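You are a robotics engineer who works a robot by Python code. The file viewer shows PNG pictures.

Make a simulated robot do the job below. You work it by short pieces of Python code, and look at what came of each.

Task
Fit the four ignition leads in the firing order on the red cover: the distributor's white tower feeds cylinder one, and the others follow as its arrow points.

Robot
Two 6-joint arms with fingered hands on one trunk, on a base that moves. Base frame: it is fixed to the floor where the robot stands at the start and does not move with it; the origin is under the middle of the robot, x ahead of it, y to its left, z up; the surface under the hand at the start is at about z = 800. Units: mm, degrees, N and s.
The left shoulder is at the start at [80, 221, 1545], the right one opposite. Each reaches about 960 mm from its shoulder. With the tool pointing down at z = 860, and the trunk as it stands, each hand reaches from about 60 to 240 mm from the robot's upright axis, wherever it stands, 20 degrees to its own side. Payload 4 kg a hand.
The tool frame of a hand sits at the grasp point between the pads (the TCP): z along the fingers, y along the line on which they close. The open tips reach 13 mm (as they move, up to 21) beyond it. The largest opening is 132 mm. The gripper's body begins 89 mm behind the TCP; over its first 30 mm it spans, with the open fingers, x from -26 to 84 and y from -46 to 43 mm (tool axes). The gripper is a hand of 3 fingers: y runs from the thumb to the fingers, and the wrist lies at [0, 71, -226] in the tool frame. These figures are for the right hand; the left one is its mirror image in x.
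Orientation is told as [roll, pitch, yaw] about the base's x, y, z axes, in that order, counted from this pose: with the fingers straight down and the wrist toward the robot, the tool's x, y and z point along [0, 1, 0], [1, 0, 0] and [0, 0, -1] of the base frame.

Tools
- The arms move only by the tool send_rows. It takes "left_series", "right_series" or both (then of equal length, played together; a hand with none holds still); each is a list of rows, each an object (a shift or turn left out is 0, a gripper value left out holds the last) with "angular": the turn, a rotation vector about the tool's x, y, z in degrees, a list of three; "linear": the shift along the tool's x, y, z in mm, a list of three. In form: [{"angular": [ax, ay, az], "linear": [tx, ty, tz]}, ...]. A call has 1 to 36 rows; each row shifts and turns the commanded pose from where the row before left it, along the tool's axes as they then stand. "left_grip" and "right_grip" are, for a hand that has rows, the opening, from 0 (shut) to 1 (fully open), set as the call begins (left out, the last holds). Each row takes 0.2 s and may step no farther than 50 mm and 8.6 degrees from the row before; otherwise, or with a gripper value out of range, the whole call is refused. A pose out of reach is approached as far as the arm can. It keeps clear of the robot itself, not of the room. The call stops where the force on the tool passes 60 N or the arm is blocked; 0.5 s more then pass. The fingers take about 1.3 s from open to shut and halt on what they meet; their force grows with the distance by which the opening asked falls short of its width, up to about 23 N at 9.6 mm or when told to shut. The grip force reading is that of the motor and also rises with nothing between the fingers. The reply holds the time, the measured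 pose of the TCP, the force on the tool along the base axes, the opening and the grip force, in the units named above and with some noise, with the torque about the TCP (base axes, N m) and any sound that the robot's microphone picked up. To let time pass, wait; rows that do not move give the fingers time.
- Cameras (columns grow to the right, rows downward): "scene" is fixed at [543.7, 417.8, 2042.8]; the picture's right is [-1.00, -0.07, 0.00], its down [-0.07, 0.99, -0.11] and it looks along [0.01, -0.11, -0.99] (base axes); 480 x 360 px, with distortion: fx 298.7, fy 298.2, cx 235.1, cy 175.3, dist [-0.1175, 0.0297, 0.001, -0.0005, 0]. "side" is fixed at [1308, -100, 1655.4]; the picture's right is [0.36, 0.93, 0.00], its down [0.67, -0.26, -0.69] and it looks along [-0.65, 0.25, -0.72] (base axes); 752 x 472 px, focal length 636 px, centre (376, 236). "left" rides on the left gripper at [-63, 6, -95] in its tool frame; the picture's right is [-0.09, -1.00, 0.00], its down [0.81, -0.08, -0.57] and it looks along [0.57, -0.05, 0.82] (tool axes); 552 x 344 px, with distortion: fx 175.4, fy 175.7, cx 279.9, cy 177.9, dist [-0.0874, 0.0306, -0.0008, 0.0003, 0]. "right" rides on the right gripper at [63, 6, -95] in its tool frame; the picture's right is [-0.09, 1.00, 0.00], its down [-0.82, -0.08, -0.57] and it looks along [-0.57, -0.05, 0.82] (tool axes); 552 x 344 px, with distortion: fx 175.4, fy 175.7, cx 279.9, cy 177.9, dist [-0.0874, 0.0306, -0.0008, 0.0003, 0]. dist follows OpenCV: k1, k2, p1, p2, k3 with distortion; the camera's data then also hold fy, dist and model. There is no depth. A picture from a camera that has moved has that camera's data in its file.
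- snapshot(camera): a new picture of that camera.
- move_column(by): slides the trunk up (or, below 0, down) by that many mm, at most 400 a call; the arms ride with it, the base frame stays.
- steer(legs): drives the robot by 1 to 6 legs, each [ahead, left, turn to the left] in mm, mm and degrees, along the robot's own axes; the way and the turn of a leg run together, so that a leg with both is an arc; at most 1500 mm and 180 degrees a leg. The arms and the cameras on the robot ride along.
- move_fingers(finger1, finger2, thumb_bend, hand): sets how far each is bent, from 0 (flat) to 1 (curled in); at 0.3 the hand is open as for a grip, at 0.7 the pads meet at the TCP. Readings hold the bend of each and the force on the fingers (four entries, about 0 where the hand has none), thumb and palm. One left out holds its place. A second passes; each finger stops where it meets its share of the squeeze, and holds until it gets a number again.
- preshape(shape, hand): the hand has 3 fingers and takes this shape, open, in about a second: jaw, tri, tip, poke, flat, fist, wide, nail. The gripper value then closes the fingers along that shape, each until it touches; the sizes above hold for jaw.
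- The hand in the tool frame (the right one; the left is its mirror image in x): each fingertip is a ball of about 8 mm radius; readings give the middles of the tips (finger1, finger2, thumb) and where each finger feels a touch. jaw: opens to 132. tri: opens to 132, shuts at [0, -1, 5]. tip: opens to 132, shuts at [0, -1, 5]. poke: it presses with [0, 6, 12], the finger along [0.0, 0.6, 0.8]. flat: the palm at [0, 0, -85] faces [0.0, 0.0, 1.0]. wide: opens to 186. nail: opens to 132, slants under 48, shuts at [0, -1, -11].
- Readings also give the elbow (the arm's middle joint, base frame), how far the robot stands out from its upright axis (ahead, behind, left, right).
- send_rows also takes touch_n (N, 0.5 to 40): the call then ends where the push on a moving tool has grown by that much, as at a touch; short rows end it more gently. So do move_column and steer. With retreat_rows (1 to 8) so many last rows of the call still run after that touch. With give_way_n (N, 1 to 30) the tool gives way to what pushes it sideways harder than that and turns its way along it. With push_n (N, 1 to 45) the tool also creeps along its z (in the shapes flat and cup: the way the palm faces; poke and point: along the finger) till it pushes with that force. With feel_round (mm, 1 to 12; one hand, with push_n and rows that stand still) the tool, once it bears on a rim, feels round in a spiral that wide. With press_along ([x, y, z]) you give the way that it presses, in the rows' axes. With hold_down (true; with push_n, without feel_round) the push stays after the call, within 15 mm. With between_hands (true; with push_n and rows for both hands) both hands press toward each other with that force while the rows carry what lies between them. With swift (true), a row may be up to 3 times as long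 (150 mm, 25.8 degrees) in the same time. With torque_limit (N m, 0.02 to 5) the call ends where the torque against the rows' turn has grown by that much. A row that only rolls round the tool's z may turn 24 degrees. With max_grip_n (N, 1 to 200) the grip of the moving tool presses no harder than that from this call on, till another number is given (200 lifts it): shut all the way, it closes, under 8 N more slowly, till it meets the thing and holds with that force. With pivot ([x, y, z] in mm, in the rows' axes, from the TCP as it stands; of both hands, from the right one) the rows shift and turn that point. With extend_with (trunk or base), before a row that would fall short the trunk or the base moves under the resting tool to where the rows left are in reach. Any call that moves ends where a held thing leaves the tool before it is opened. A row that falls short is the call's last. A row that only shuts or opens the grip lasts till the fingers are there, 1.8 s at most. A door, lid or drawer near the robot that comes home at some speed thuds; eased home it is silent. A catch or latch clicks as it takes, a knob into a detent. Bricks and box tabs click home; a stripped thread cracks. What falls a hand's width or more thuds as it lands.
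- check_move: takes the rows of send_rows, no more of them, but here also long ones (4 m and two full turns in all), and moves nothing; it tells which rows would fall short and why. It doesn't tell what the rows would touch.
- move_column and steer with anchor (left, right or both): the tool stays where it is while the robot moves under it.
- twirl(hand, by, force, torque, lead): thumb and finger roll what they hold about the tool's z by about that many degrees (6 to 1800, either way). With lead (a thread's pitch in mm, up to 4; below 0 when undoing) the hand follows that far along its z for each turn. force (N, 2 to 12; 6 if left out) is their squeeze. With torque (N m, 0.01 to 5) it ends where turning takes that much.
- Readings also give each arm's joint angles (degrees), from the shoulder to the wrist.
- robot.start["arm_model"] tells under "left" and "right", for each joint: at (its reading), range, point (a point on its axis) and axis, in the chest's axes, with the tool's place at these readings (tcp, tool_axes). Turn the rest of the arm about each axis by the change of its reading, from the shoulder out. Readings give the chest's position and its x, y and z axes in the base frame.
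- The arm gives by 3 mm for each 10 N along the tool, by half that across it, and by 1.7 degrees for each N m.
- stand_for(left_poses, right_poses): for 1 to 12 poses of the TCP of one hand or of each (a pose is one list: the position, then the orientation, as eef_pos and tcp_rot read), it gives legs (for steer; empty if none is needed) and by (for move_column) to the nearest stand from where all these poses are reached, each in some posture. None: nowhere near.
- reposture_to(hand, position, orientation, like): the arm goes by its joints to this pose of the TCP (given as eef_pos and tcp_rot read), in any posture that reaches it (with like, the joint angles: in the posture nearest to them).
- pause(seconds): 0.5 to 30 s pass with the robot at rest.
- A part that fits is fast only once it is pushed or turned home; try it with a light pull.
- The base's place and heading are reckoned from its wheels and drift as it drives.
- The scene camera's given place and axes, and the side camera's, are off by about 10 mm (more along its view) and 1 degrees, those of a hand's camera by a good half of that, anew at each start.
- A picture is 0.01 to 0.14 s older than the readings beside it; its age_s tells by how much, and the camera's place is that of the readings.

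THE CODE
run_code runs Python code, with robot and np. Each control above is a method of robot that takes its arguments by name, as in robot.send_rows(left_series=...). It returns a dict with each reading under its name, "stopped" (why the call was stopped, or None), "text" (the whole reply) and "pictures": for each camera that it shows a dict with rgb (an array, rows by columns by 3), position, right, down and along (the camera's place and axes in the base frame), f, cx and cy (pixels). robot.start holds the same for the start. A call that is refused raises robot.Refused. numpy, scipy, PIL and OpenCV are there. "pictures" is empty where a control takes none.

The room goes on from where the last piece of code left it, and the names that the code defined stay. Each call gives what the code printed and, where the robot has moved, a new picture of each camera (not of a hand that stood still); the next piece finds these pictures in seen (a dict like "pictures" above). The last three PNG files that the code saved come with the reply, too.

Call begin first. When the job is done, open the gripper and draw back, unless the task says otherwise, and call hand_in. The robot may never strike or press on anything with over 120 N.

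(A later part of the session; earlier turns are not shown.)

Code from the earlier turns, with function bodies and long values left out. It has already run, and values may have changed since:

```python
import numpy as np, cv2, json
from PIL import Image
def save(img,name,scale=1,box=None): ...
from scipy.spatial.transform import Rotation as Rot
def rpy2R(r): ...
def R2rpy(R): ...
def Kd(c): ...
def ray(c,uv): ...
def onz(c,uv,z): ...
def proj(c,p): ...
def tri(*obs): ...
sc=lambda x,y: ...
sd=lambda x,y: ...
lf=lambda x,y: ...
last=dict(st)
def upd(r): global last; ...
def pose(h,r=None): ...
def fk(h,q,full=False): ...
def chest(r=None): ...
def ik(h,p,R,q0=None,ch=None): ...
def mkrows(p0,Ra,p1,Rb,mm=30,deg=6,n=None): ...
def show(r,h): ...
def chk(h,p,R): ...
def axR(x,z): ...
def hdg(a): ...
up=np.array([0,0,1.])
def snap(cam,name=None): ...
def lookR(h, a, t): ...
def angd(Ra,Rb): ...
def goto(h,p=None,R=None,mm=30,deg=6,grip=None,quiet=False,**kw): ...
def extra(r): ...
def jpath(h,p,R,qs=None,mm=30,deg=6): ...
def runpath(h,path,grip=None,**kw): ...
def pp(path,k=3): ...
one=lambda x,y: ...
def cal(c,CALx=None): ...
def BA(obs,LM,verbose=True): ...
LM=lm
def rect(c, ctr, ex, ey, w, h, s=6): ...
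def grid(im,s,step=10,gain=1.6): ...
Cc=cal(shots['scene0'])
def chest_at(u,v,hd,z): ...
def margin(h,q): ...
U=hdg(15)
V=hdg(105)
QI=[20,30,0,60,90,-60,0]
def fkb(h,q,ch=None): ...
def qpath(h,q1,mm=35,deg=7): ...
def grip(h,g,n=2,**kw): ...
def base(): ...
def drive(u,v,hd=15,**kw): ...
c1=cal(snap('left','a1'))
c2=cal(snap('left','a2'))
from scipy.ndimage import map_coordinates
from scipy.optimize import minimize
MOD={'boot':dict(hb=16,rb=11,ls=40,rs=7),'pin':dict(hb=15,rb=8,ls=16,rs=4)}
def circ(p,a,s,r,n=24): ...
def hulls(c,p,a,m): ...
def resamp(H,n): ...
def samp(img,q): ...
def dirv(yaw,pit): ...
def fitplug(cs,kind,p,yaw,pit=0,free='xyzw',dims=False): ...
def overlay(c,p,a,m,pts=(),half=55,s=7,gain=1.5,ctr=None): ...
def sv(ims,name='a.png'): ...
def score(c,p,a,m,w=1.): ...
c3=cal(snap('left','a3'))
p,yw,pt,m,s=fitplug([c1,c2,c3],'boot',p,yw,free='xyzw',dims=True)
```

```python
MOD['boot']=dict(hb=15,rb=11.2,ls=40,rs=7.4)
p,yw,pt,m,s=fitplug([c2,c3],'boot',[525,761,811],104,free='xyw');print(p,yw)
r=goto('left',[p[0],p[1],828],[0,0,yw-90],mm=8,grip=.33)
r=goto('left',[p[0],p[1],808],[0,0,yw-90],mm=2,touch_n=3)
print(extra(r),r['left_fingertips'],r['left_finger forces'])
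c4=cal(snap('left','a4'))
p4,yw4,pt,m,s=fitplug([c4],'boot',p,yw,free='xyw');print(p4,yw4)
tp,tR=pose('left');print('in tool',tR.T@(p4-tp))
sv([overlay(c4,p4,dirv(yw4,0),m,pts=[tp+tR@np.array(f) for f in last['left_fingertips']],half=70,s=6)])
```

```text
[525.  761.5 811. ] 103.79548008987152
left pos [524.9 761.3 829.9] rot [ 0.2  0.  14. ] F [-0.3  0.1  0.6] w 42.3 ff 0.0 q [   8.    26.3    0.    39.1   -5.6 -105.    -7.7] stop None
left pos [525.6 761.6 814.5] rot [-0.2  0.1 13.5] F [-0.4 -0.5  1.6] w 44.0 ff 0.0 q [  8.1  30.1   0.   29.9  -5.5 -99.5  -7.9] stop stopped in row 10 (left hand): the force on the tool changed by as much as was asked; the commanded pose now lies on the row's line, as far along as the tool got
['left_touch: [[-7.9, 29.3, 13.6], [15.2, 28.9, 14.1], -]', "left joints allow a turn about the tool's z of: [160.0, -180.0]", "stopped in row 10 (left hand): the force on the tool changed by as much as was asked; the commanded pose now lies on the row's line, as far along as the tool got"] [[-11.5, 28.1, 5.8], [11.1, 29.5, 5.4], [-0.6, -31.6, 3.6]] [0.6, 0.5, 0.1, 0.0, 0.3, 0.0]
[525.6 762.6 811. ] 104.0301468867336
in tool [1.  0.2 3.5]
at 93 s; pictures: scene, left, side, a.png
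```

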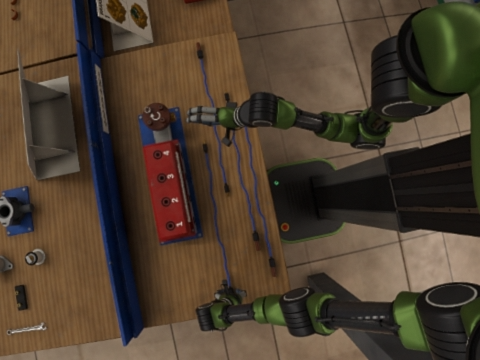

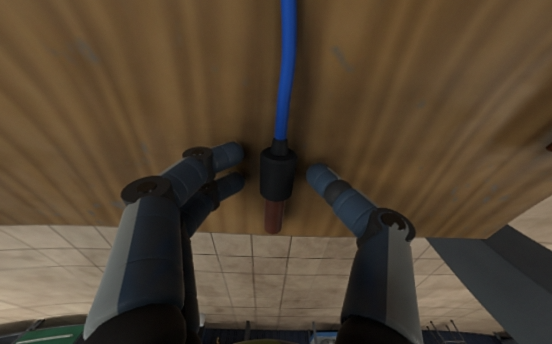

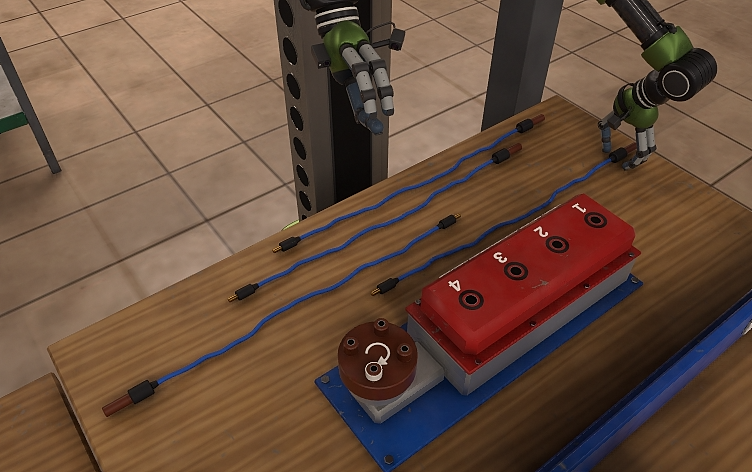

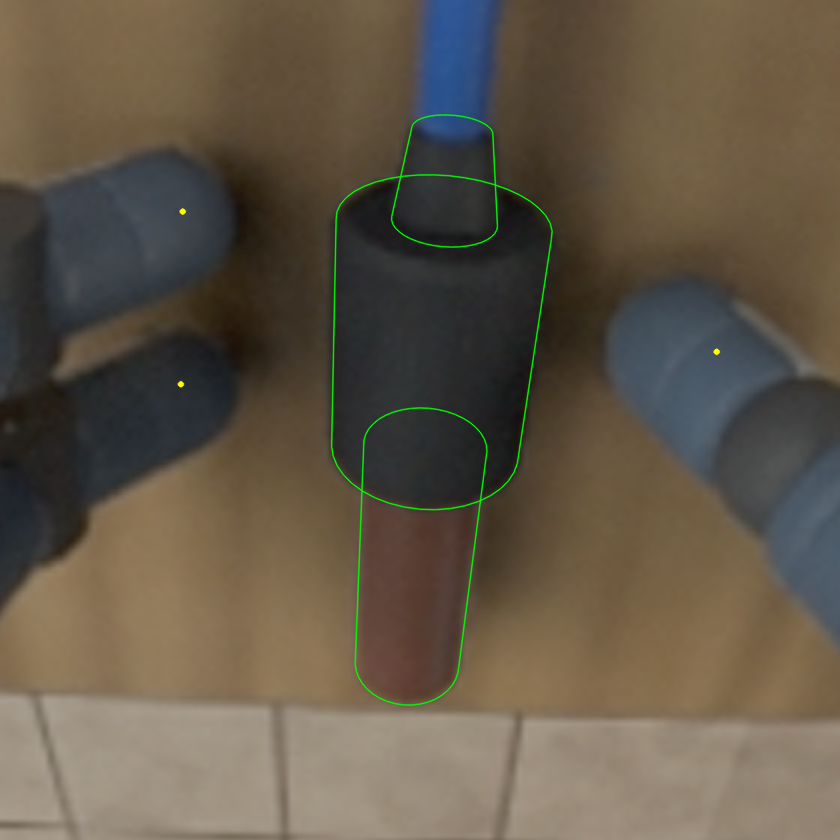

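```python
def tmove(h,lin=(0,0,0),ang=(0,0,0),n=1,**kw):
    row={'linear':[float(x)/n for x in lin],'angular':[float(x)/n for x in ang]}
    return upd(robot.send_rows(**{h+'_series':[row]*n},**kw))
def bmove(h,d,n=1,**kw):
    return tmove(h,pose(h)[1].T@np.array(d,float),n=n,**kw)
def hs(r,h): print(' w',r[h+'_grip_width'],'ff',r[h+'_finger forces'],'tips',r[h+'_fingertips'],r.get(h+'_touch'))
r=tmove('left',(.3,0,-1.2));show(r,'left')
r=grip('left',0,5,max_grip_n=8);show(r,'left');hs(r,'left')
r=grip('left',0,3,max_grip_n=200);show(r,'left');hs(r,'left')
r=upd(robot.move_column(by=30));show(r,'left');hs(r,'left')
c5=cal(snap('left','a5'));tp,tR=pose('left')
p5,yw5,pt,m,s=fitplug([c5],'boot',tp+tR@[0,0,4.5],104,free='xyw');print('in tool',tR.T@(p5-tp),tR.T@dirv(yw5,pt)*100)
sv([overlay(c5,p5,dirv(yw5,pt),m,pts=[tp+tR@np.array(f) for f in last['left_fingertips']],half=70,s=6)])
```

```text
left pos [525.5 762.  813.5] rot [-0.2  0.1 13.5] F [ 0.3  0.3 -0.2] w 44.2 ff 0.0 q [   8.1   29.6    0.    30.8   -5.5 -100.    -8. ] stop None
left pos [525.3 762.2 813.6] rot [-0.2  0.1 13.5] F [ 0.7 -0.7 -0.3] w 20.0 ff 8.3 q [   8.1   29.6    0.    30.9   -5.5 -100.1   -8. ] stop None
 w 20.0 ff [4.2, 3.1, 0.0, 0.0, 6.9, 0.1] tips [[-11.9, 19.2, 4.7], [12.9, 19.3, 5.2], [0.5, -17.5, 3.6]] [[-11.4, 13.5, 5.1], [12.2, 12.6, 5.2], [-0.4, -10.4, 1.7]]
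left pos [525.3 762.2 813.6] rot [-0.2  0.1 13.5] F [0.7 0.1 0.1] w 20.5 ff 22.4 q [   8.1   29.6    0.    30.9   -5.5 -100.1   -8. ] stop None
 w 20.5 ff [11.9, 10.7, 0.0, 0.1, 22.1, 0.1] tips [[-11.5, 17.2, 4.8], [12.9, 19.3, 5.2], [-0.4, -15.2, 3.5]] [[-12.0, 12.6, 5.2], [12.4, 12.9, 5.2], [0.6, -10.0, 2.0]]
left pos [526.1 761.3 845.5] rot [-0.2  0.1 13.5] F [ 0.7 -0.2 -0.6] w 20.5 ff 23.3 q [   8.    29.3    0.    31.6   -5.5 -100.5   -8. ] stop None
 w 20.5 ff [12.1, 10.6, 0.0, 0.0, 21.9, 0.0] tips [[-11.5, 17.2, 4.8], [12.9, 19.3, 5.2], [-0.4, -15.2, 3.5]] [[-10.1, 13.5, 4.0], [11.7, 13.2, 5.4], [-0.3, -10.3, 2.1]]
in tool [2.  0.4 4.5] [100.    1.1  -0.4]
at 97 s; pictures: scene, right, left, side, a.png
```

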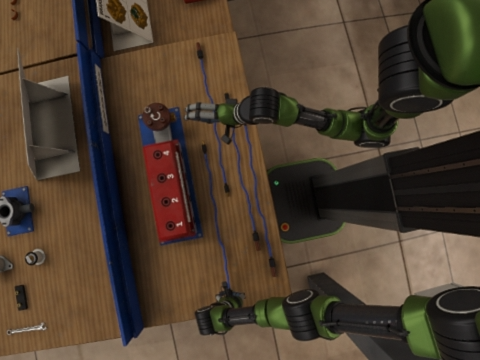

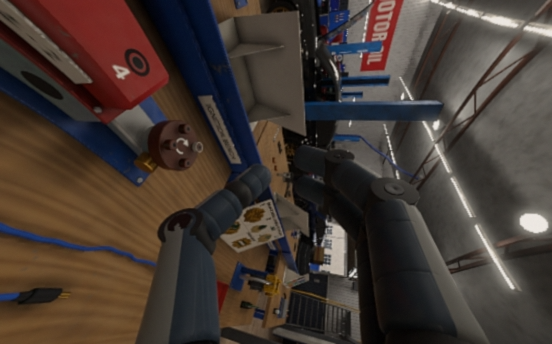

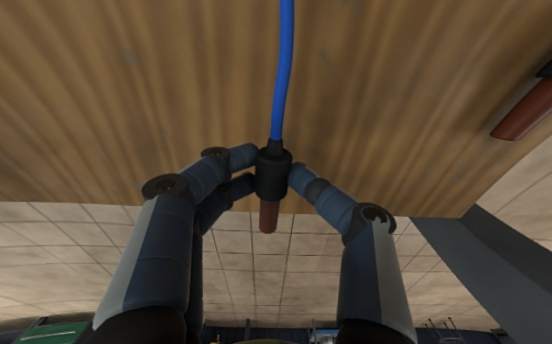

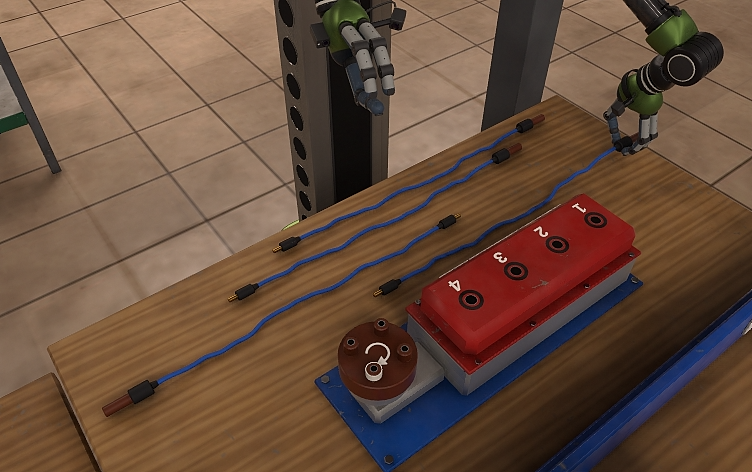

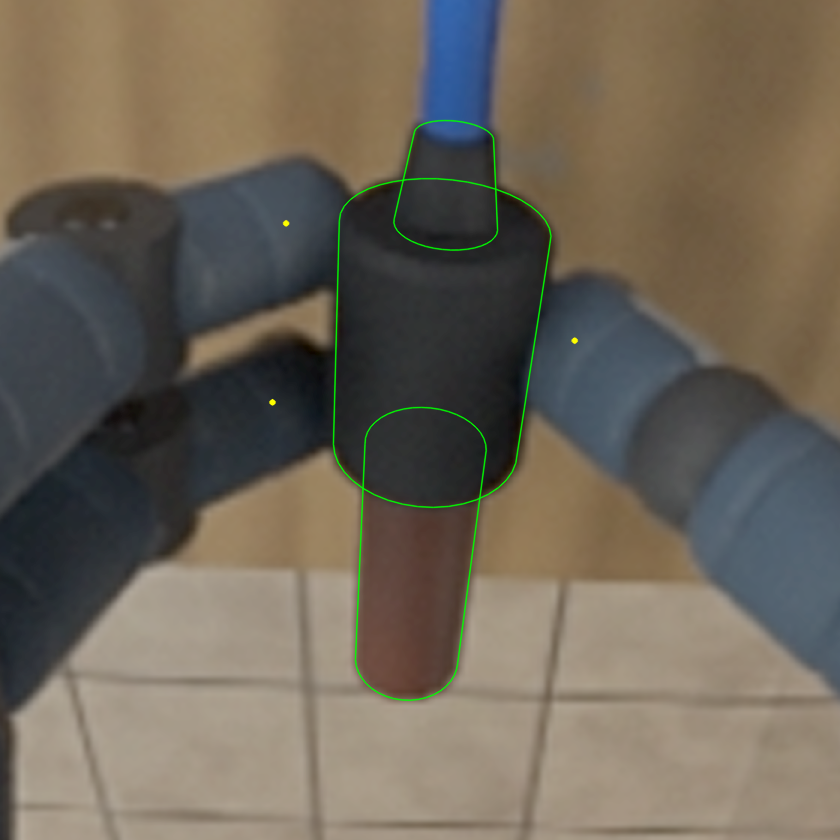

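```python
def uvz(u,v,z): return u*U+v*V+z*up
def touv(p): return np.array([p@U,p@V,p[2]])
def insR(h,a,t=0):
    t=np.radians(t);s=-1 if h=='left' else 1
    return axR(s*(up*np.cos(t)+hdg(a)*np.sin(t)),hdg(a)*np.cos(t)-up*np.sin(t))
def pp(path,k=3,other=None):
    for a,A in path[::k]+[path[-1]]:print('  uvz',touv(a),'x',A[:,0]*100,'z',A[:,2]*100,'' if other is None else round(np.linalg.norm(a-other)))
Apin=np.array([670,180,808.])
path,q,e=jpath('left',uvz(765,380,1070),insR('left',-10),qs=QI,mm=20,deg=4);print(q,e);pp(path,3,Apin)
```

```text
[  1.7  -6.8   0.   80.2  97.2 -67.1 -17.9] 3.533699206511859e-13
  uvz [705.2 599.2 845.5] x [-23.3  97.2  -0.3] z [  -0.1   -0.4 -100. ] 600
  uvz [714.6 550.2 835.7] x [-28.2  94.5 -16.8] z [ 14.7 -13.  -98. ] 551
  uvz [725.6 504.1 836.7] x [-31.   89.2 -32.9] z [ 29.7 -23.8 -92.5] 505
  uvz [737.1 462.6 847.9] x [-31.8  81.7 -48.2] z [ 44.3 -32.1 -83.7] 466
  uvz [748.1 427.5 868.2] x [-30.6  72.2 -62. ] z [ 57.8 -37.7 -72.4] 435
  uvz [757.6 399.8 896.3] x [-27.7  61.1 -74.2] z [ 69.8 -40.3 -59.2] 414
  uvz [764.9 380.5 930.4] x [-23.2  48.7 -84.2] z [ 79.9 -39.8 -45.1] 406
  uvz [769.2 369.8 968.7] x [-17.6  35.4 -91.8] z [ 87.8 -36.5 -30.9] 410
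  uvz [ 770.2  367.8 1009. ] x [-11.   21.6 -97. ] z [ 93.6 -30.5 -17.4] 426
  uvz [ 767.7  373.9 1049.4] x [ -3.9   7.4 -99.7] z [ 97.3 -22.3  -5.4] 451
  uvz [ 765.  380. 1070.] x [   0.   -0. -100.] z [ 98.5 -17.4  -0. ] 467
at 97 s; pictures: none, as the robot has not moved
```

```python
r=goto('left',uvz(705,590,870),None,mm=10)
path,q,e=jpath('left',uvz(720,410,1080),insR('left',-10),qs=QI,mm=16,deg=3.5);print(q,e);pp(path,4,Apin)
assert e<1 and min(a[2] for a,_ in path)>850
r=runpath('left',path);hs(r,'left')
```

```text
left pos [529.2 753.  870. ] rot [-0.2  0.1 13.5] F [0.2 0.6 0.7] w 20.6 ff 23.5 q [   7.    24.4    0.    44.6   -5.1 -108.7   -7.8] stop None
[  8.3 -13.6   0.   88.2  94.7 -73.3 -16. ] 5.253449877713468e-13
  uvz [706.1 590.4 870. ] x [-23.3  97.2  -0.3] z [  -0.1   -0.4 -100. ] 593
  uvz [707.  540.8 857.9] x [-27.9  94.  -19.7] z [ 15.9 -15.7 -97.5] 543
  uvz [710.6 494.6 859.7] x [-30.3  87.3 -38.2] z [ 32.2 -28.4 -90.3] 497
  uvz [715.6 454.6 874.3] x [-30.4  77.7 -55.2] z [ 48.1 -37.5 -79.3] 459
  uvz [721.  423.1 900.1] x [-28.3  65.6 -69.9] z [ 62.7 -42.5 -65.3] 433
  uvz [725.4 401.7 934.9] x [-24.2  51.8 -82.1] z [ 75.4 -43.2 -49.5] 422
  uvz [727.7 391.4 976. ] x [-18.4  36.7 -91.2] z [ 85.6 -39.6 -33.2] 427
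  uvz [ 727.   392.4 1020.4] x [-11.2  21.  -97.1] z [ 93.  -32.2 -17.7] 447
  uvz [ 722.4  404.  1065.4] x [ -2.9   5.2 -99.8] z [ 97.6 -21.5  -4. ] 480
  uvz [ 719.9  410.  1080. ] x [  -0.   -0. -100.] z [ 98.5 -17.4   0. ] 492
left pos [ 587.6  584.1 1081.9] rot [-90.3  -0.2  80.3] F [ 0.6 -1.  -0.1] w 19.9 ff 23.4 q [  8.2 -14.4   0.   89.   95.1 -73.  -16.5] stop None
 w 19.9 ff [9.9, 10.8, 0.0, 0.0, 20.0, 0.0] tips [[-12.2, 17.0, 5.2], [12.2, 17.4, 4.0], [0.2, -16.8, 3.4]] [[-10.6, 12.5, 4.5], [11.7, 11.9, 4.1], [0.2, -11.3, 3.4]]
at 106 s; pictures: scene, left, side
```

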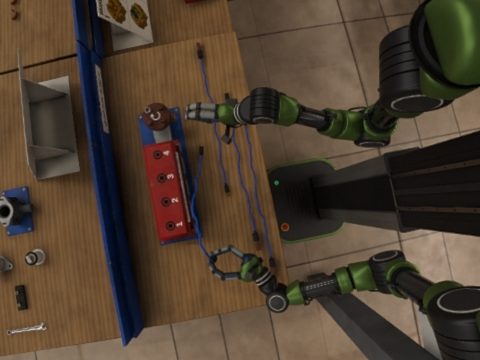

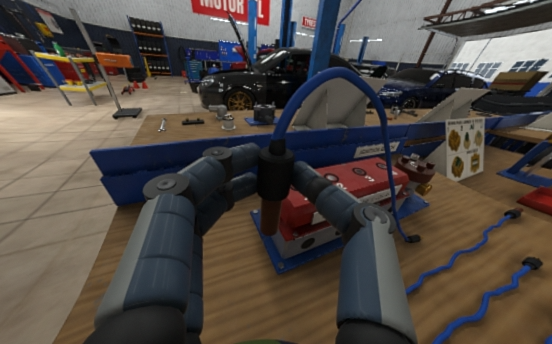

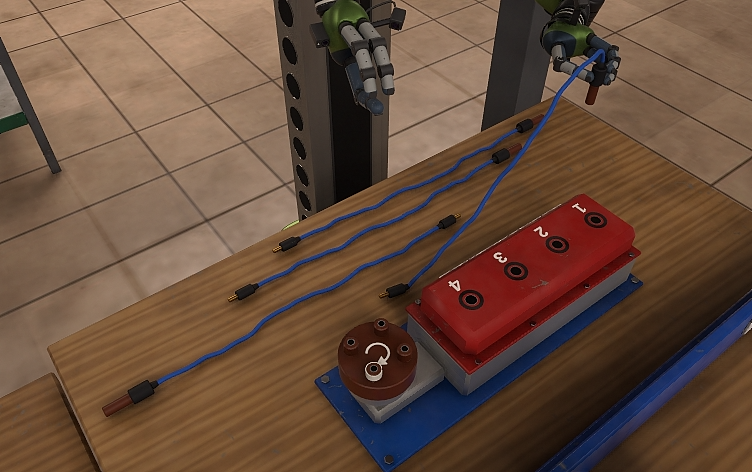

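```python
r=upd(robot.move_column(by=-140,anchor='left'));show(r,'left');print(r['chest position'],r['right_eef_pos'])
r=goto('left',uvz(835,290,1030),insR('left',0),mm=15,deg=3);robot.pause(seconds=.5)
c6=cal(snap('left','b1'));S6=cal(snap('side','b1s'));tp,tR=pose('left')
def ring(p,r,a=up): 
    q=circ(np.array(p,float),a,0,r,32);return np.vstack([q,q[:1]])
im=overlay(c6,tp+tR@[1.5,.8,3.5],tR[:,0],MOD['boot'],pts=[ring(LM[k],r) for k in('c1','c2','c3','c4') for r in(8,17)],half=110,s=4,ctr=(310,210))
im2=overlay(S6,tp+tR@[1.5,.8,3.5],tR[:,0],MOD['boot'],pts=[ring(LM[k],r) for k in('c1','c2','c3','c4') for r in(8,17)],half=55,s=8,ctr=(595,190))
sv([im,im2])
```

```text
left pos [ 587.5  584.4 1082.4] rot [-90.3  -0.1  80.3] F [-0.3 -0.2 -0.1] w 19.9 ff 23.0 q [  8.3 -18.2   0.  115.8  87.8 -72.5   7.6] stop None
[110.5, 355.9, 1440.6] [675.9, 157.3, 1058.5]
left pos [ 730.9  493.3 1029. ] rot [-90.   -0.1  89.6] F [-0.2  0.1 -1.4] w 19.9 ff 23.1 q [-18.   -1.5   0.   91.9  89.3 -36.7   0.8] stop None
at 112 s; pictures: scene, right, left, side, a.png
```

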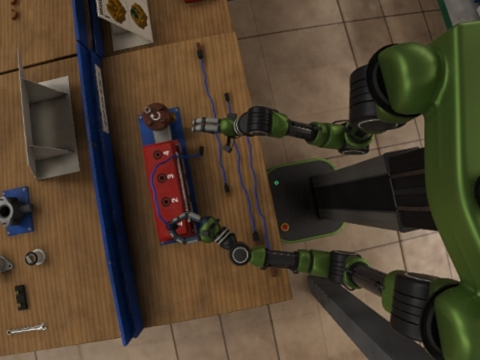

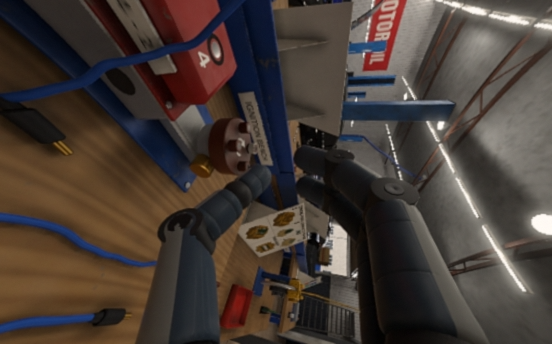

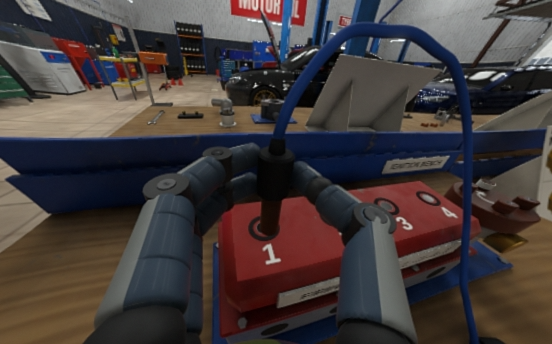

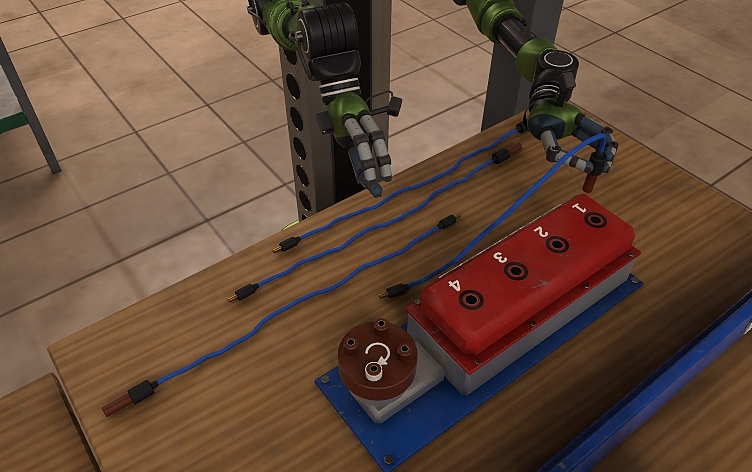

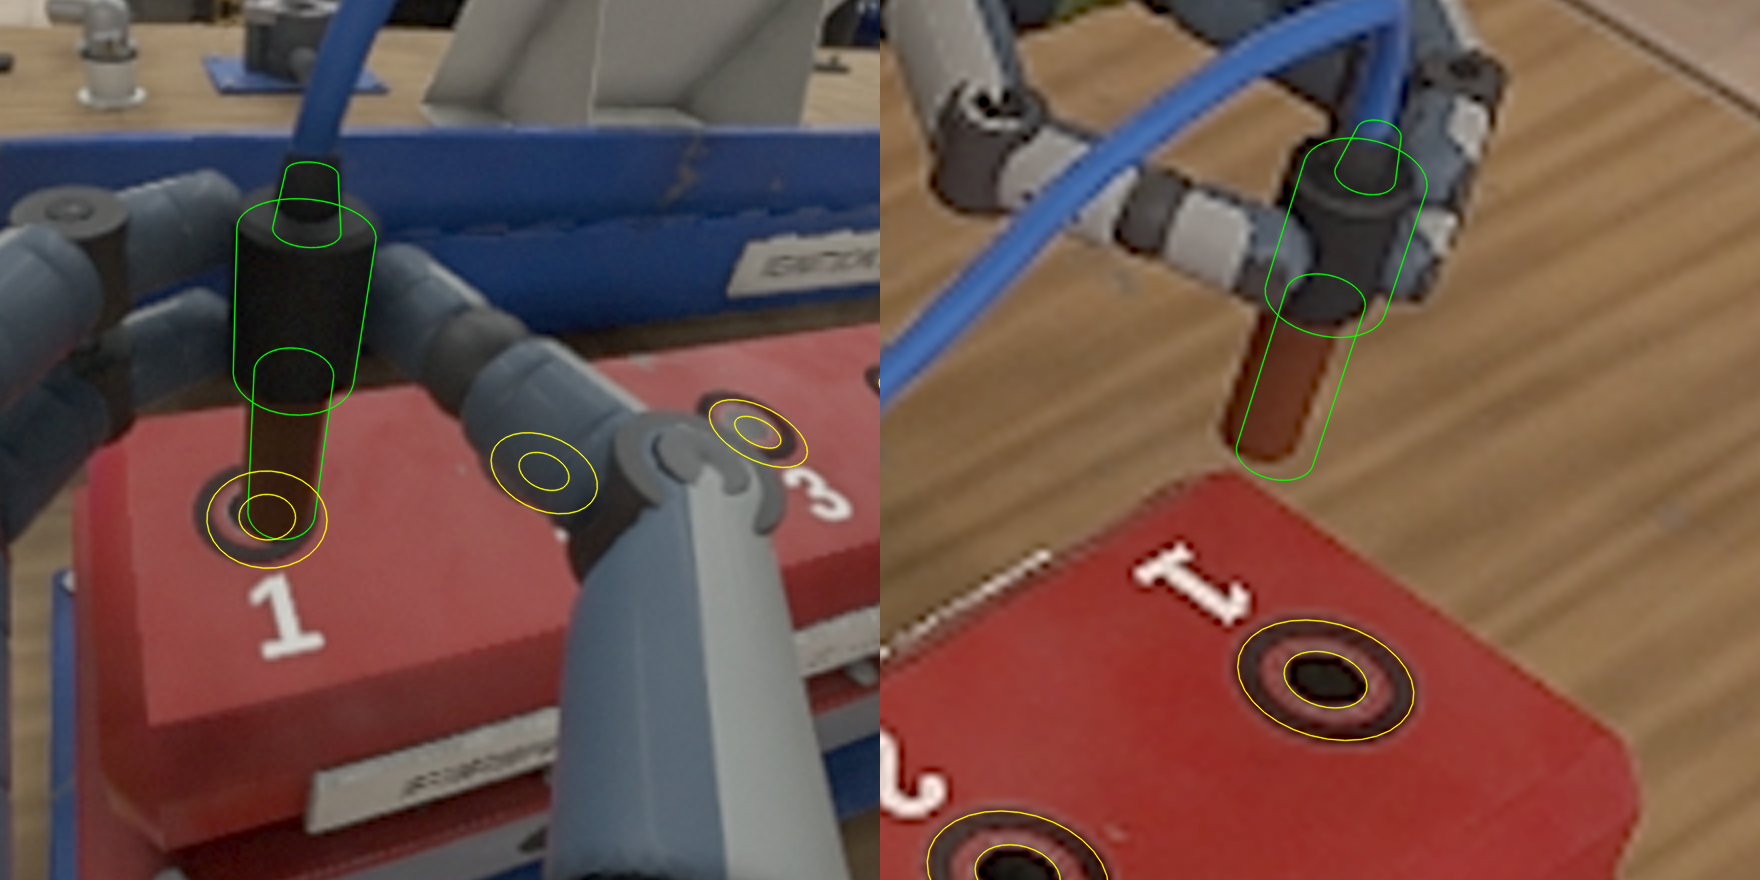

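```python
OFF=np.zeros(3)
def lg(c):
    if 'lg' not in c:c['lg']=np.log(cv2.GaussianBlur(c['rgb'].astype('f4'),(0,0),.6)+15)
    return c['lg']
def ringscore(c,p,kind,w):
    s=0
    for r,sg in([(17,1),(12.3,-1)] if kind=='c' else [(4.6,1),(10,0)]):
        g=samp(lg(c),proj(c,circ(p,up,0,r+w,48)))-samp(lg(c),proj(c,circ(p,up,0,r-w,48)))
        if kind=='c': s+=np.clip(sg*(g[:,0]-.5*g[:,2]),-.1,.5).mean()
        else: s+=np.clip(np.linalg.norm(g,axis=1),0,.6).mean()
    return s
def register(c,keys,off0=None,rng=6):
    o=np.array(OFF if off0 is None else off0,float)
    f=lambda d,w:-sum(ringscore(c,LM[k]+o+[d[0],d[1],0],k[0],w) for k in keys)
    g=np.arange(-rng,rng+.1,1.5);best=min(((f((a,b),1.5),a,b) for a in g for b in g));d=np.array(best[1:])
    s=minimize(f,d,args=(1.,),method='Nelder-Mead',options=dict(initial_simplex=np.vstack([d,d+np.eye(2)*.8]),xatol=.03,fatol=1e-4))
    return o+[s.x[0],s.x[1],0],-s.fun/len(keys)
def shifted(c,off):
    d=dict(c);d['position']=c['position']+off;return d
def score2(c,p,a,m,w):
    # held plug: sleeve and body edges, any contrast
    Hs=hulls(c,p,a,m);s=0
    for i in(0,1):
        q,n=resamp(Hs[i],90);g=samp(lg(c),q+w*n)-samp(lg(c),q-w*n)
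        if i==0: v=np.clip(g.max(1),0,.8)
        else:
            v=np.clip(np.linalg.norm(g,axis=1)*.7,0,.8)
            ins=np.array([cv2.pointPolygonTest(Hs[0].astype('f4'),(float(x),float(y)),True) for x,y in q]);v=v*np.clip(-ins/2,0,1)*1.5
        s+=v.mean()
    return s
def fitheld(cs,kind,tp,tR,x0,sgn,free=(0,1,2,3,4),prior=.004):
    m=MOD[kind];x0=np.array(x0,float);idx=list(free)
    def un(y):
        x=x0.copy();x[idx]=y;a=np.array([sgn,np.tan(np.radians(x[3])),np.tan(np.radians(x[4]))]);a/=np.linalg.norm(a)
        return tp+tR@x[:3],tR@a,x
    y=x0[idx]
    for w,stp in[(2,2),(1,.8)]:
        f=lambda y:-sum(score2(c,*un(y)[:2],m,w) for c in cs)+prior*np.sum(((y-x0[idx])*np.array([1,1,1,.4,.4])[idx])**2)
        s=minimize(f,y,method='Nelder-Mead',options=dict(initial_simplex=np.vstack([y,y+np.eye(len(y))*stp]),xatol=.05,fatol=1e-4,maxfev=500));y=s.x
    return un(y)
for ks in(['c1'],['c3'],['c4']):print(ks,register(c6,ks))
OFF,_=register(c6,['c1'])
pb,ab,xb=fitheld([c6,shifted(S6,OFF)],'boot',tp,tR,[0.5,.8,3.5,0,0],1);print(xb,ab*100)
def views(c,S,p,a,kind,keys,h1=70,h2=35):
    rs=[ring(LM[k]+OFF,r) for k in keys for r in((8,17) if k[0]=='c' else(4.6,10))]
    tip=p+a*(MOD[kind]['hb']+MOD[kind]['ls'])
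    Ss=shifted(S,OFF)
    return [overlay(c,p,a,MOD[kind],pts=rs,half=h1,s=840//(2*h1),ctr=proj(c,(p+tip)/2)),overlay(Ss,p,a,MOD[kind],pts=rs,half=h2,s=840//(2*h2),ctr=proj(Ss,tip))]
sv(views(c6,S6,pb,ab,'boot',['c1'],70,42))
```

```text
['c1'] (array([1.5, 3.7, 0. ]), np.float64(0.4949988126754761))
['c3'] (array([3.3, 2.8, 0. ]), np.float64(0.3107917606830597))
['c4'] (array([4.4, 2.6, 0. ]), np.float64(0.2513454854488373))
[-0.3  1.5  3.8  0.8 -2.9] [ -5.    1.6 -99.9]
at 112 s; pictures: a.png
```

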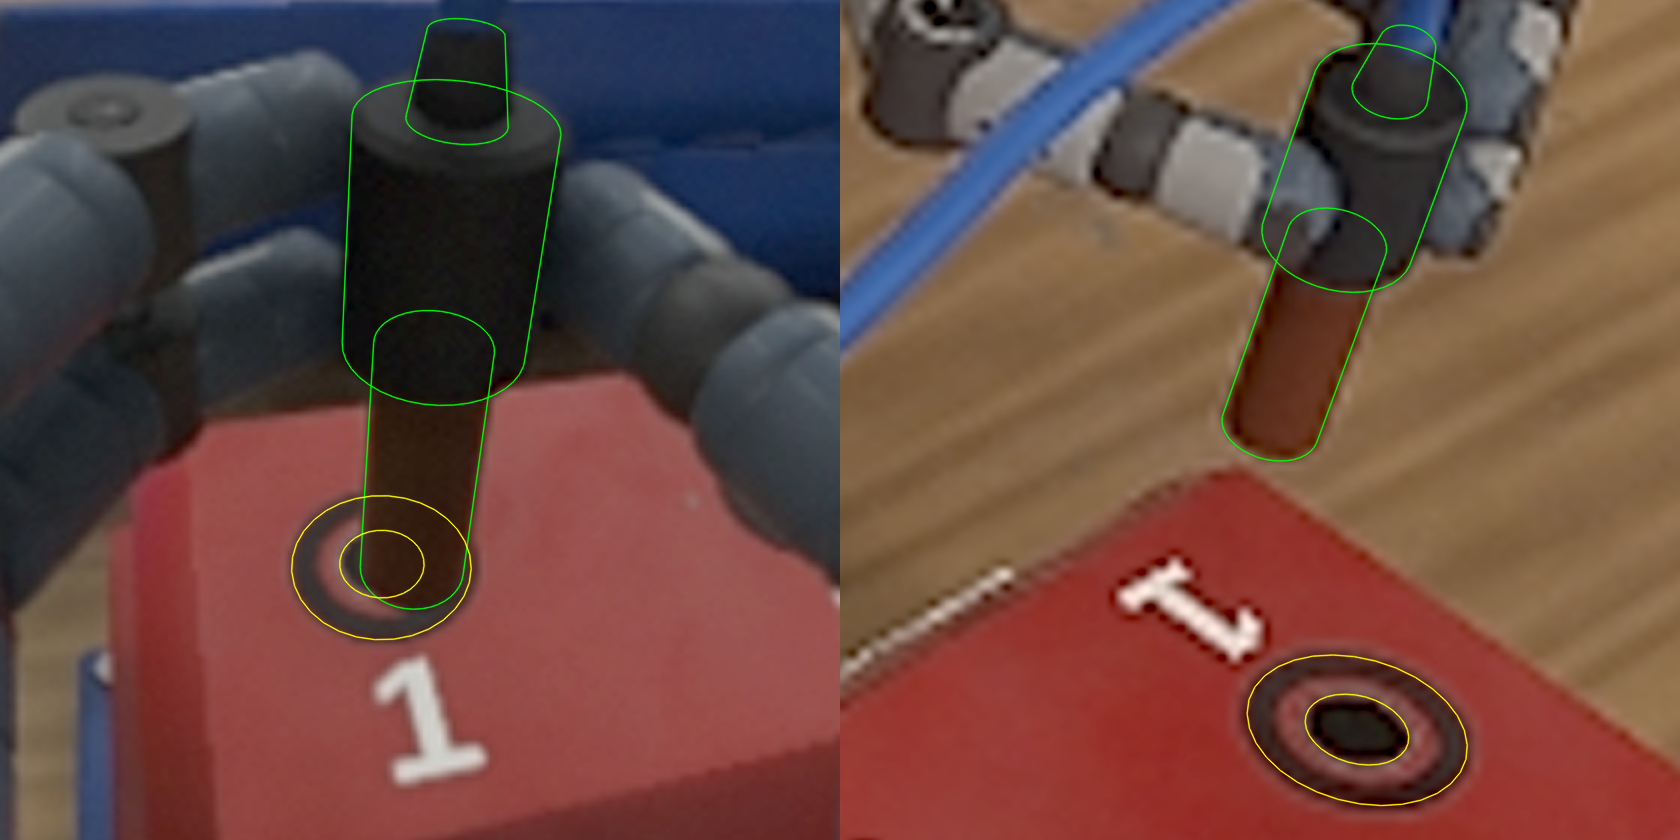

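```python
def align(h,kind,pb,ab,tp,tR,target,frac=1.):
    # tool pose that puts the plug's tip at target, pointing straight down
    tip=pb+ab*(MOD[kind]['hb']+MOD[kind]['ls'])
    ax=np.cross(ab,-up);dR=Rot.from_rotvec(ax*frac).as_matrix()
    return target+dR@(tp-tip),dR@tR
def meas(h,kind,key,x0,reg=True,rng=3):
    global OFF,cH,cS
    upd(robot.pause(seconds=.5))
    cH=cal(snap(h));cS=cal(snap('side'))
    # tool pose taken from the camera's own pose, so that both share their noise
    tp,tR=cH['tcp']
    if reg:OFF,sc_=register(cH,[key],rng=rng)
    pb,ab,xb=fitheld([cH,shifted(cS,OFF)],kind,tp,tR,x0,1 if h=='left' else -1)
    tip=pb+ab*(MOD[kind]['hb']+MOD[kind]['ls'])
    print('OFF',OFF,'inhand',xb,'axis',ab*100,'tip-socket',tip-LM[key]-OFF)
    sv(views(cH,cS,pb,ab,kind,[key],70,42))
    return pb,ab,xb,tp,tR
pt_,Rt=align('left','boot',pb,ab,tp,tR,LM['c1']+OFF+[0,0,8])
r=goto('left',pt_,Rt,mm=8,deg=2)
pb,ab,xb,tp,tR=meas('left','boot','c1',xb)
```

```text
left pos [761.2 499.6 996.4] rot [-92.5   1.   89.6] F [-0.1  0.1 -0.3] w 19.9 ff 23.2 q [-16.9   4.5   0.   77.6 104.2 -39.  -16.8] stop None
OFF [3.6 3.  0. ] inhand [ 0.3  1.   5.4  0.7 -3.1] axis [  -1.    -0.5 -100. ] tip-socket [ 0.2 -0.   6.5]
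at 114 s; pictures: scene, left, side, a.png
```

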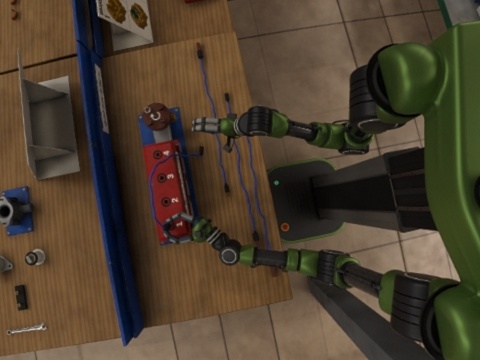

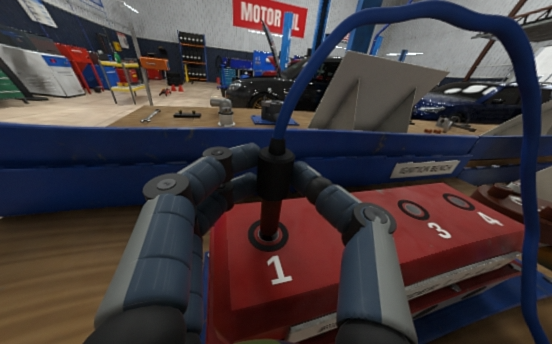

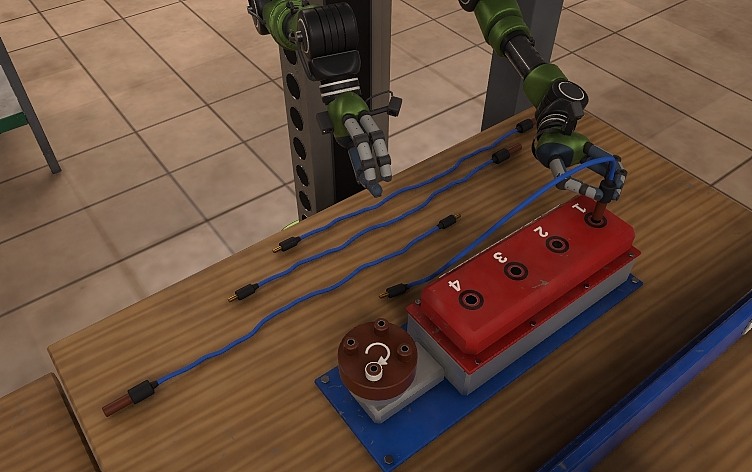

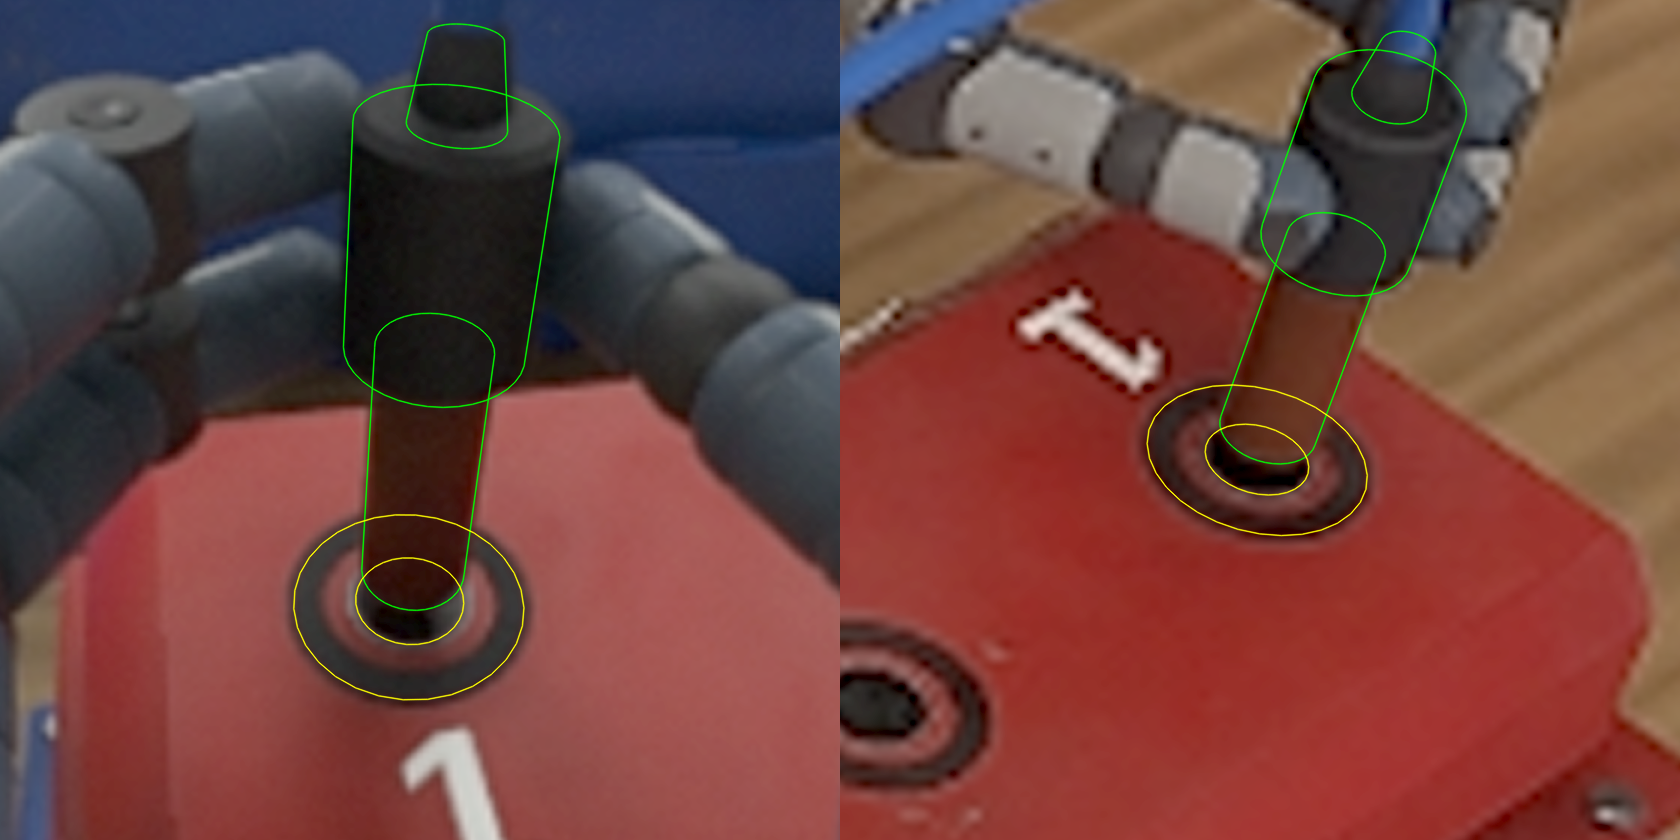

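```python
def sounds(r): return [l for l in extra(r) if 'joints allow' not in l and '_touch' not in l]
def down(h,dist,step=3,fmax=6):
    for i in range(int(round(dist/step))):
        r=bmove(h,[0,0,-step],n=2,touch_n=fmax)
        print(np.array(r[h+'_eef_pos']),np.array(r[h+'_force']),r[h+'_wrist_torque'],r[h+'_grip_width'],sounds(r))
        if r['stopped'] or r[h+'_force'][2]>fmax:break
    return r
r=down('left',36,4,6);hs(r,'left')
pb,ab,xb,tp,tR=meas('left','boot','c1',xb,reg=False)
```

```text
[760.6 500.6 993.1] [-0.6  0.1 -0.5] [-0.01, -0.01, -0.01] 19.9 []
[760.3 500.7 989.3] [ 0.1 -0.6  0.5] [-0.01, 0.01, -0.02] 19.9 []
[761.3 500.6 985.1] [ 0.8 -0.3 -0.5] [0.07, 0.02, 0.05] 19.9 []
[761.1 499.2 979.8] [-0.5 -0.5  0.4] [0.0, 0.02, -0.01] 19.9 []
[759.8 499.5 975.7] [-0.1 -1.5  1.1] [0.0, -0.01, -0.01] 19.9 []
[760.9 499.  974.8] [0.5 0.6 4.4] [0.0, -0.01, 0.03] 19.9 []
[760.  499.7 968.1] [ 1.4 -0.4  4.3] [0.03, -0.02, 0.04] 19.9 []
[759.7 500.8 968.2] [1.2 0.4 8.2] [0.01, -0.02, 0.0] 19.9 []
 w 19.9 ff [10.4, 10.1, 0.1, 0.0, 20.2, 0.0] tips [[-12.2, 17.0, 5.2], [12.2, 17.4, 4.0], [0.2, -16.8, 3.4]] [[-11.6, 12.1, 5.7], [12.4, 12.1, 5.2], [-0.8, -11.4, 2.1]]
OFF [3.6 3.  0. ] inhand [ 1.  -0.2  5.1 -0.1 -2. ] axis [   1.4   -2.5 -100. ] tip-socket [ -0.3  -1.2 -22.6]
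at 122 s; pictures: scene, left, side, a.png
```

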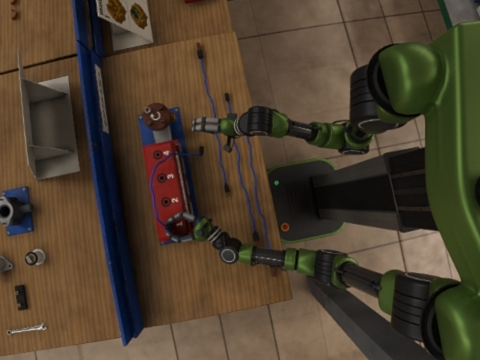

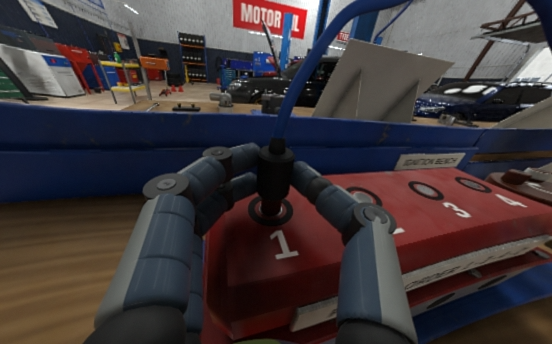

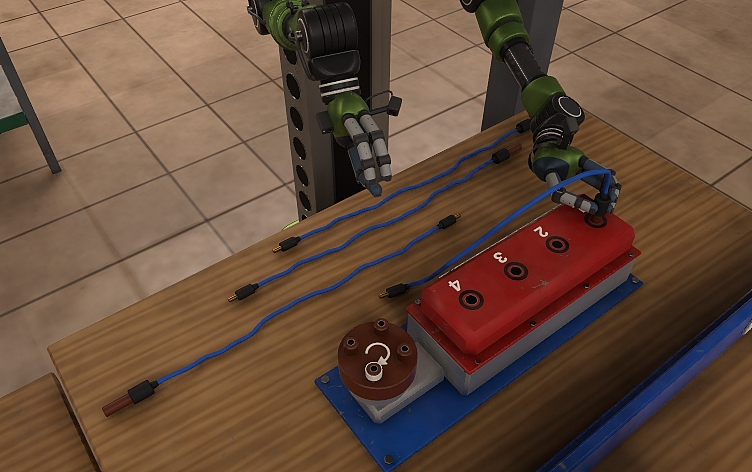

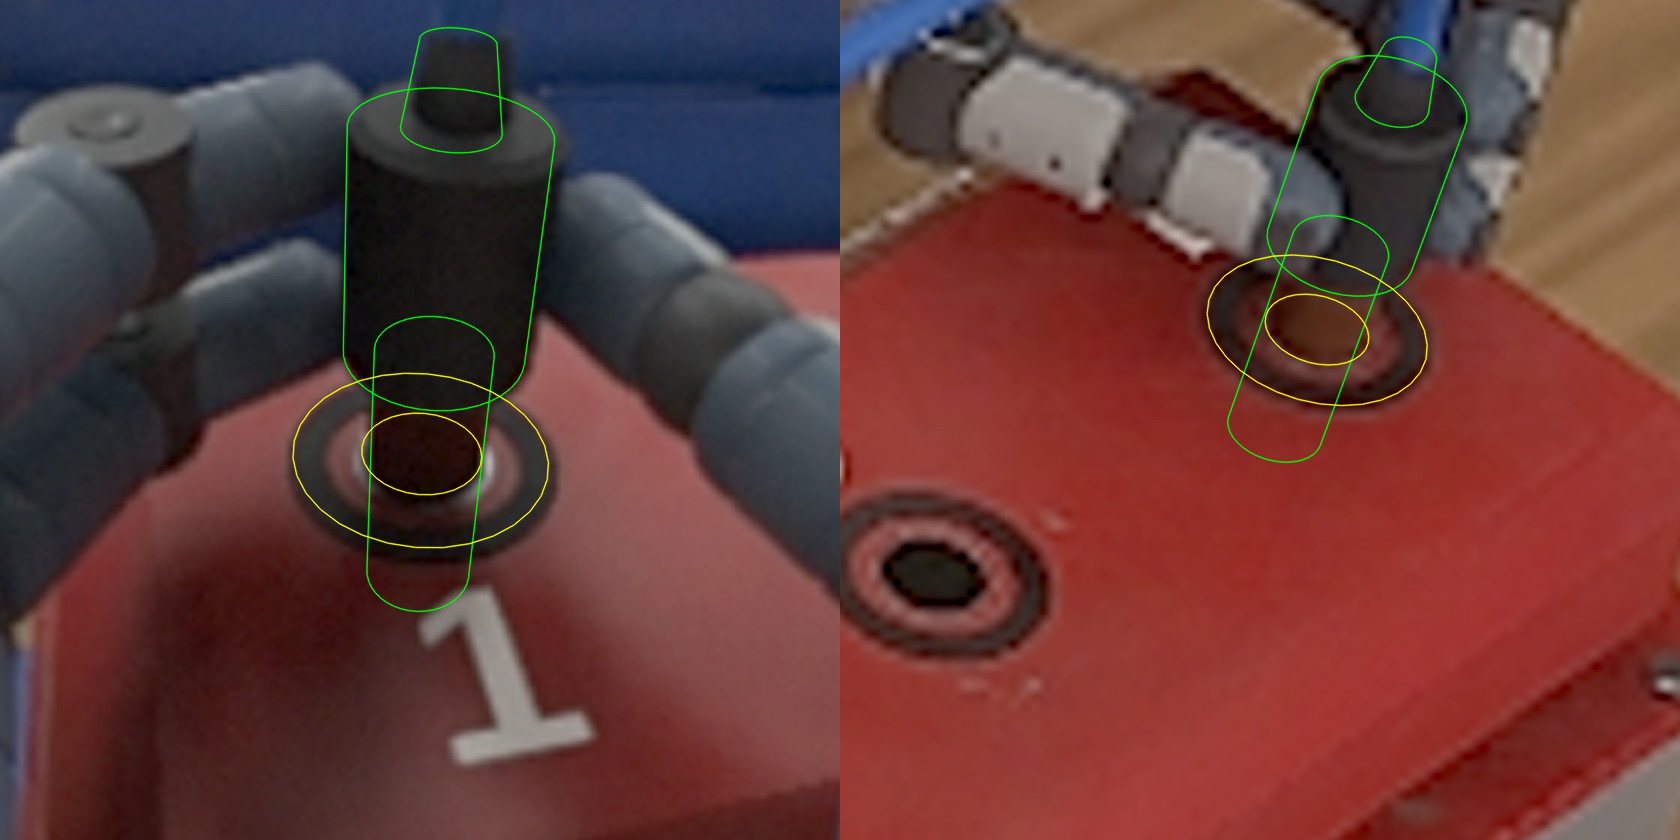

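```python
def down(h,dist,step=2,fmax=6):
    for i in range(int(round(dist/step))):
        r=bmove(h,[0,0,-step],n=1,touch_n=min(40,fmax))
        print(np.array(r[h+'_eef_pos']),np.array(r[h+'_force']),r[h+'_wrist_torque'],r[h+'_grip_width'],r.get(h+'_touch'),sounds(r))
        if r['stopped'] or r[h+'_force'][2]>fmax or any('click' in s for s in sounds(r)):break
    return r
r=down('left',12,2,22);hs(r,'left')
pb,ab,xb,tp,tR=meas('left','boot','c1',xb,reg=False)
```

```text
[759.7 499.4 967.1] [ 0.2  0.1 10.8] [0.05, -0.04, 0.02] 19.9 [[-10.9, 11.4, 6.3], [12.8, 12.8, 4.6], [0.0, -10.8, 2.5]] []
[759.9 498.3 965.3] [ 0.6  0.5 13. ] [0.04, -0.06, 0.01] 19.9 [[-10.3, 11.1, 5.7], [12.2, 12.3, 5.3], [0.3, -10.7, 2.4]] []
[760.5 499.6 965. ] [-0.3  0.6 14.5] [0.07, 0.0, 0.0] 20.2 [[-11.0, 11.8, 5.5], [12.1, 10.9, 4.3], [0.1, -11.2, 3.0]] []
[760.6 499.8 962.5] [-0.3  0.8 11.3] [0.07, 0.0, 0.01] 20.2 [[-11.4, 12.2, 5.3], [11.9, 12.4, 5.2], [0.5, -11.0, 2.9]] []
[761.1 499.4 960.2] [-0.3  0.4 12.2] [0.07, -0.05, 0.01] 20.2 [[-12.0, 11.2, 5.0], [12.2, 12.1, 5.2], [-0.7, -10.7, 3.1]] []
[761.  499.5 958.2] [-0.2  1.6 12. ] [0.07, 0.03, 0.02] 20.2 [[-11.1, 10.9, 4.5], [11.6, 12.3, 4.3], [0.0, -11.2, 2.4]] []
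 w 20.2 ff [11.2, 11.1, 0.1, 0.0, 20.6, 0.0] tips [[-12.2, 17.0, 5.2], [12.2, 17.4, 4.0], [0.2, -16.8, 3.4]] [[-11.1, 10.9, 4.5], [11.6, 12.3, 4.3], [0.0, -11.2, 2.4]]
OFF [3.6 3.  0. ] inhand [0.8 0.9 4.9 2.6 0.3] axis [  5.8   2.7 -99.8] tip-socket [  3.2   1.4 -32.3]
at 127 s; pictures: scene, left, side, a.png
```

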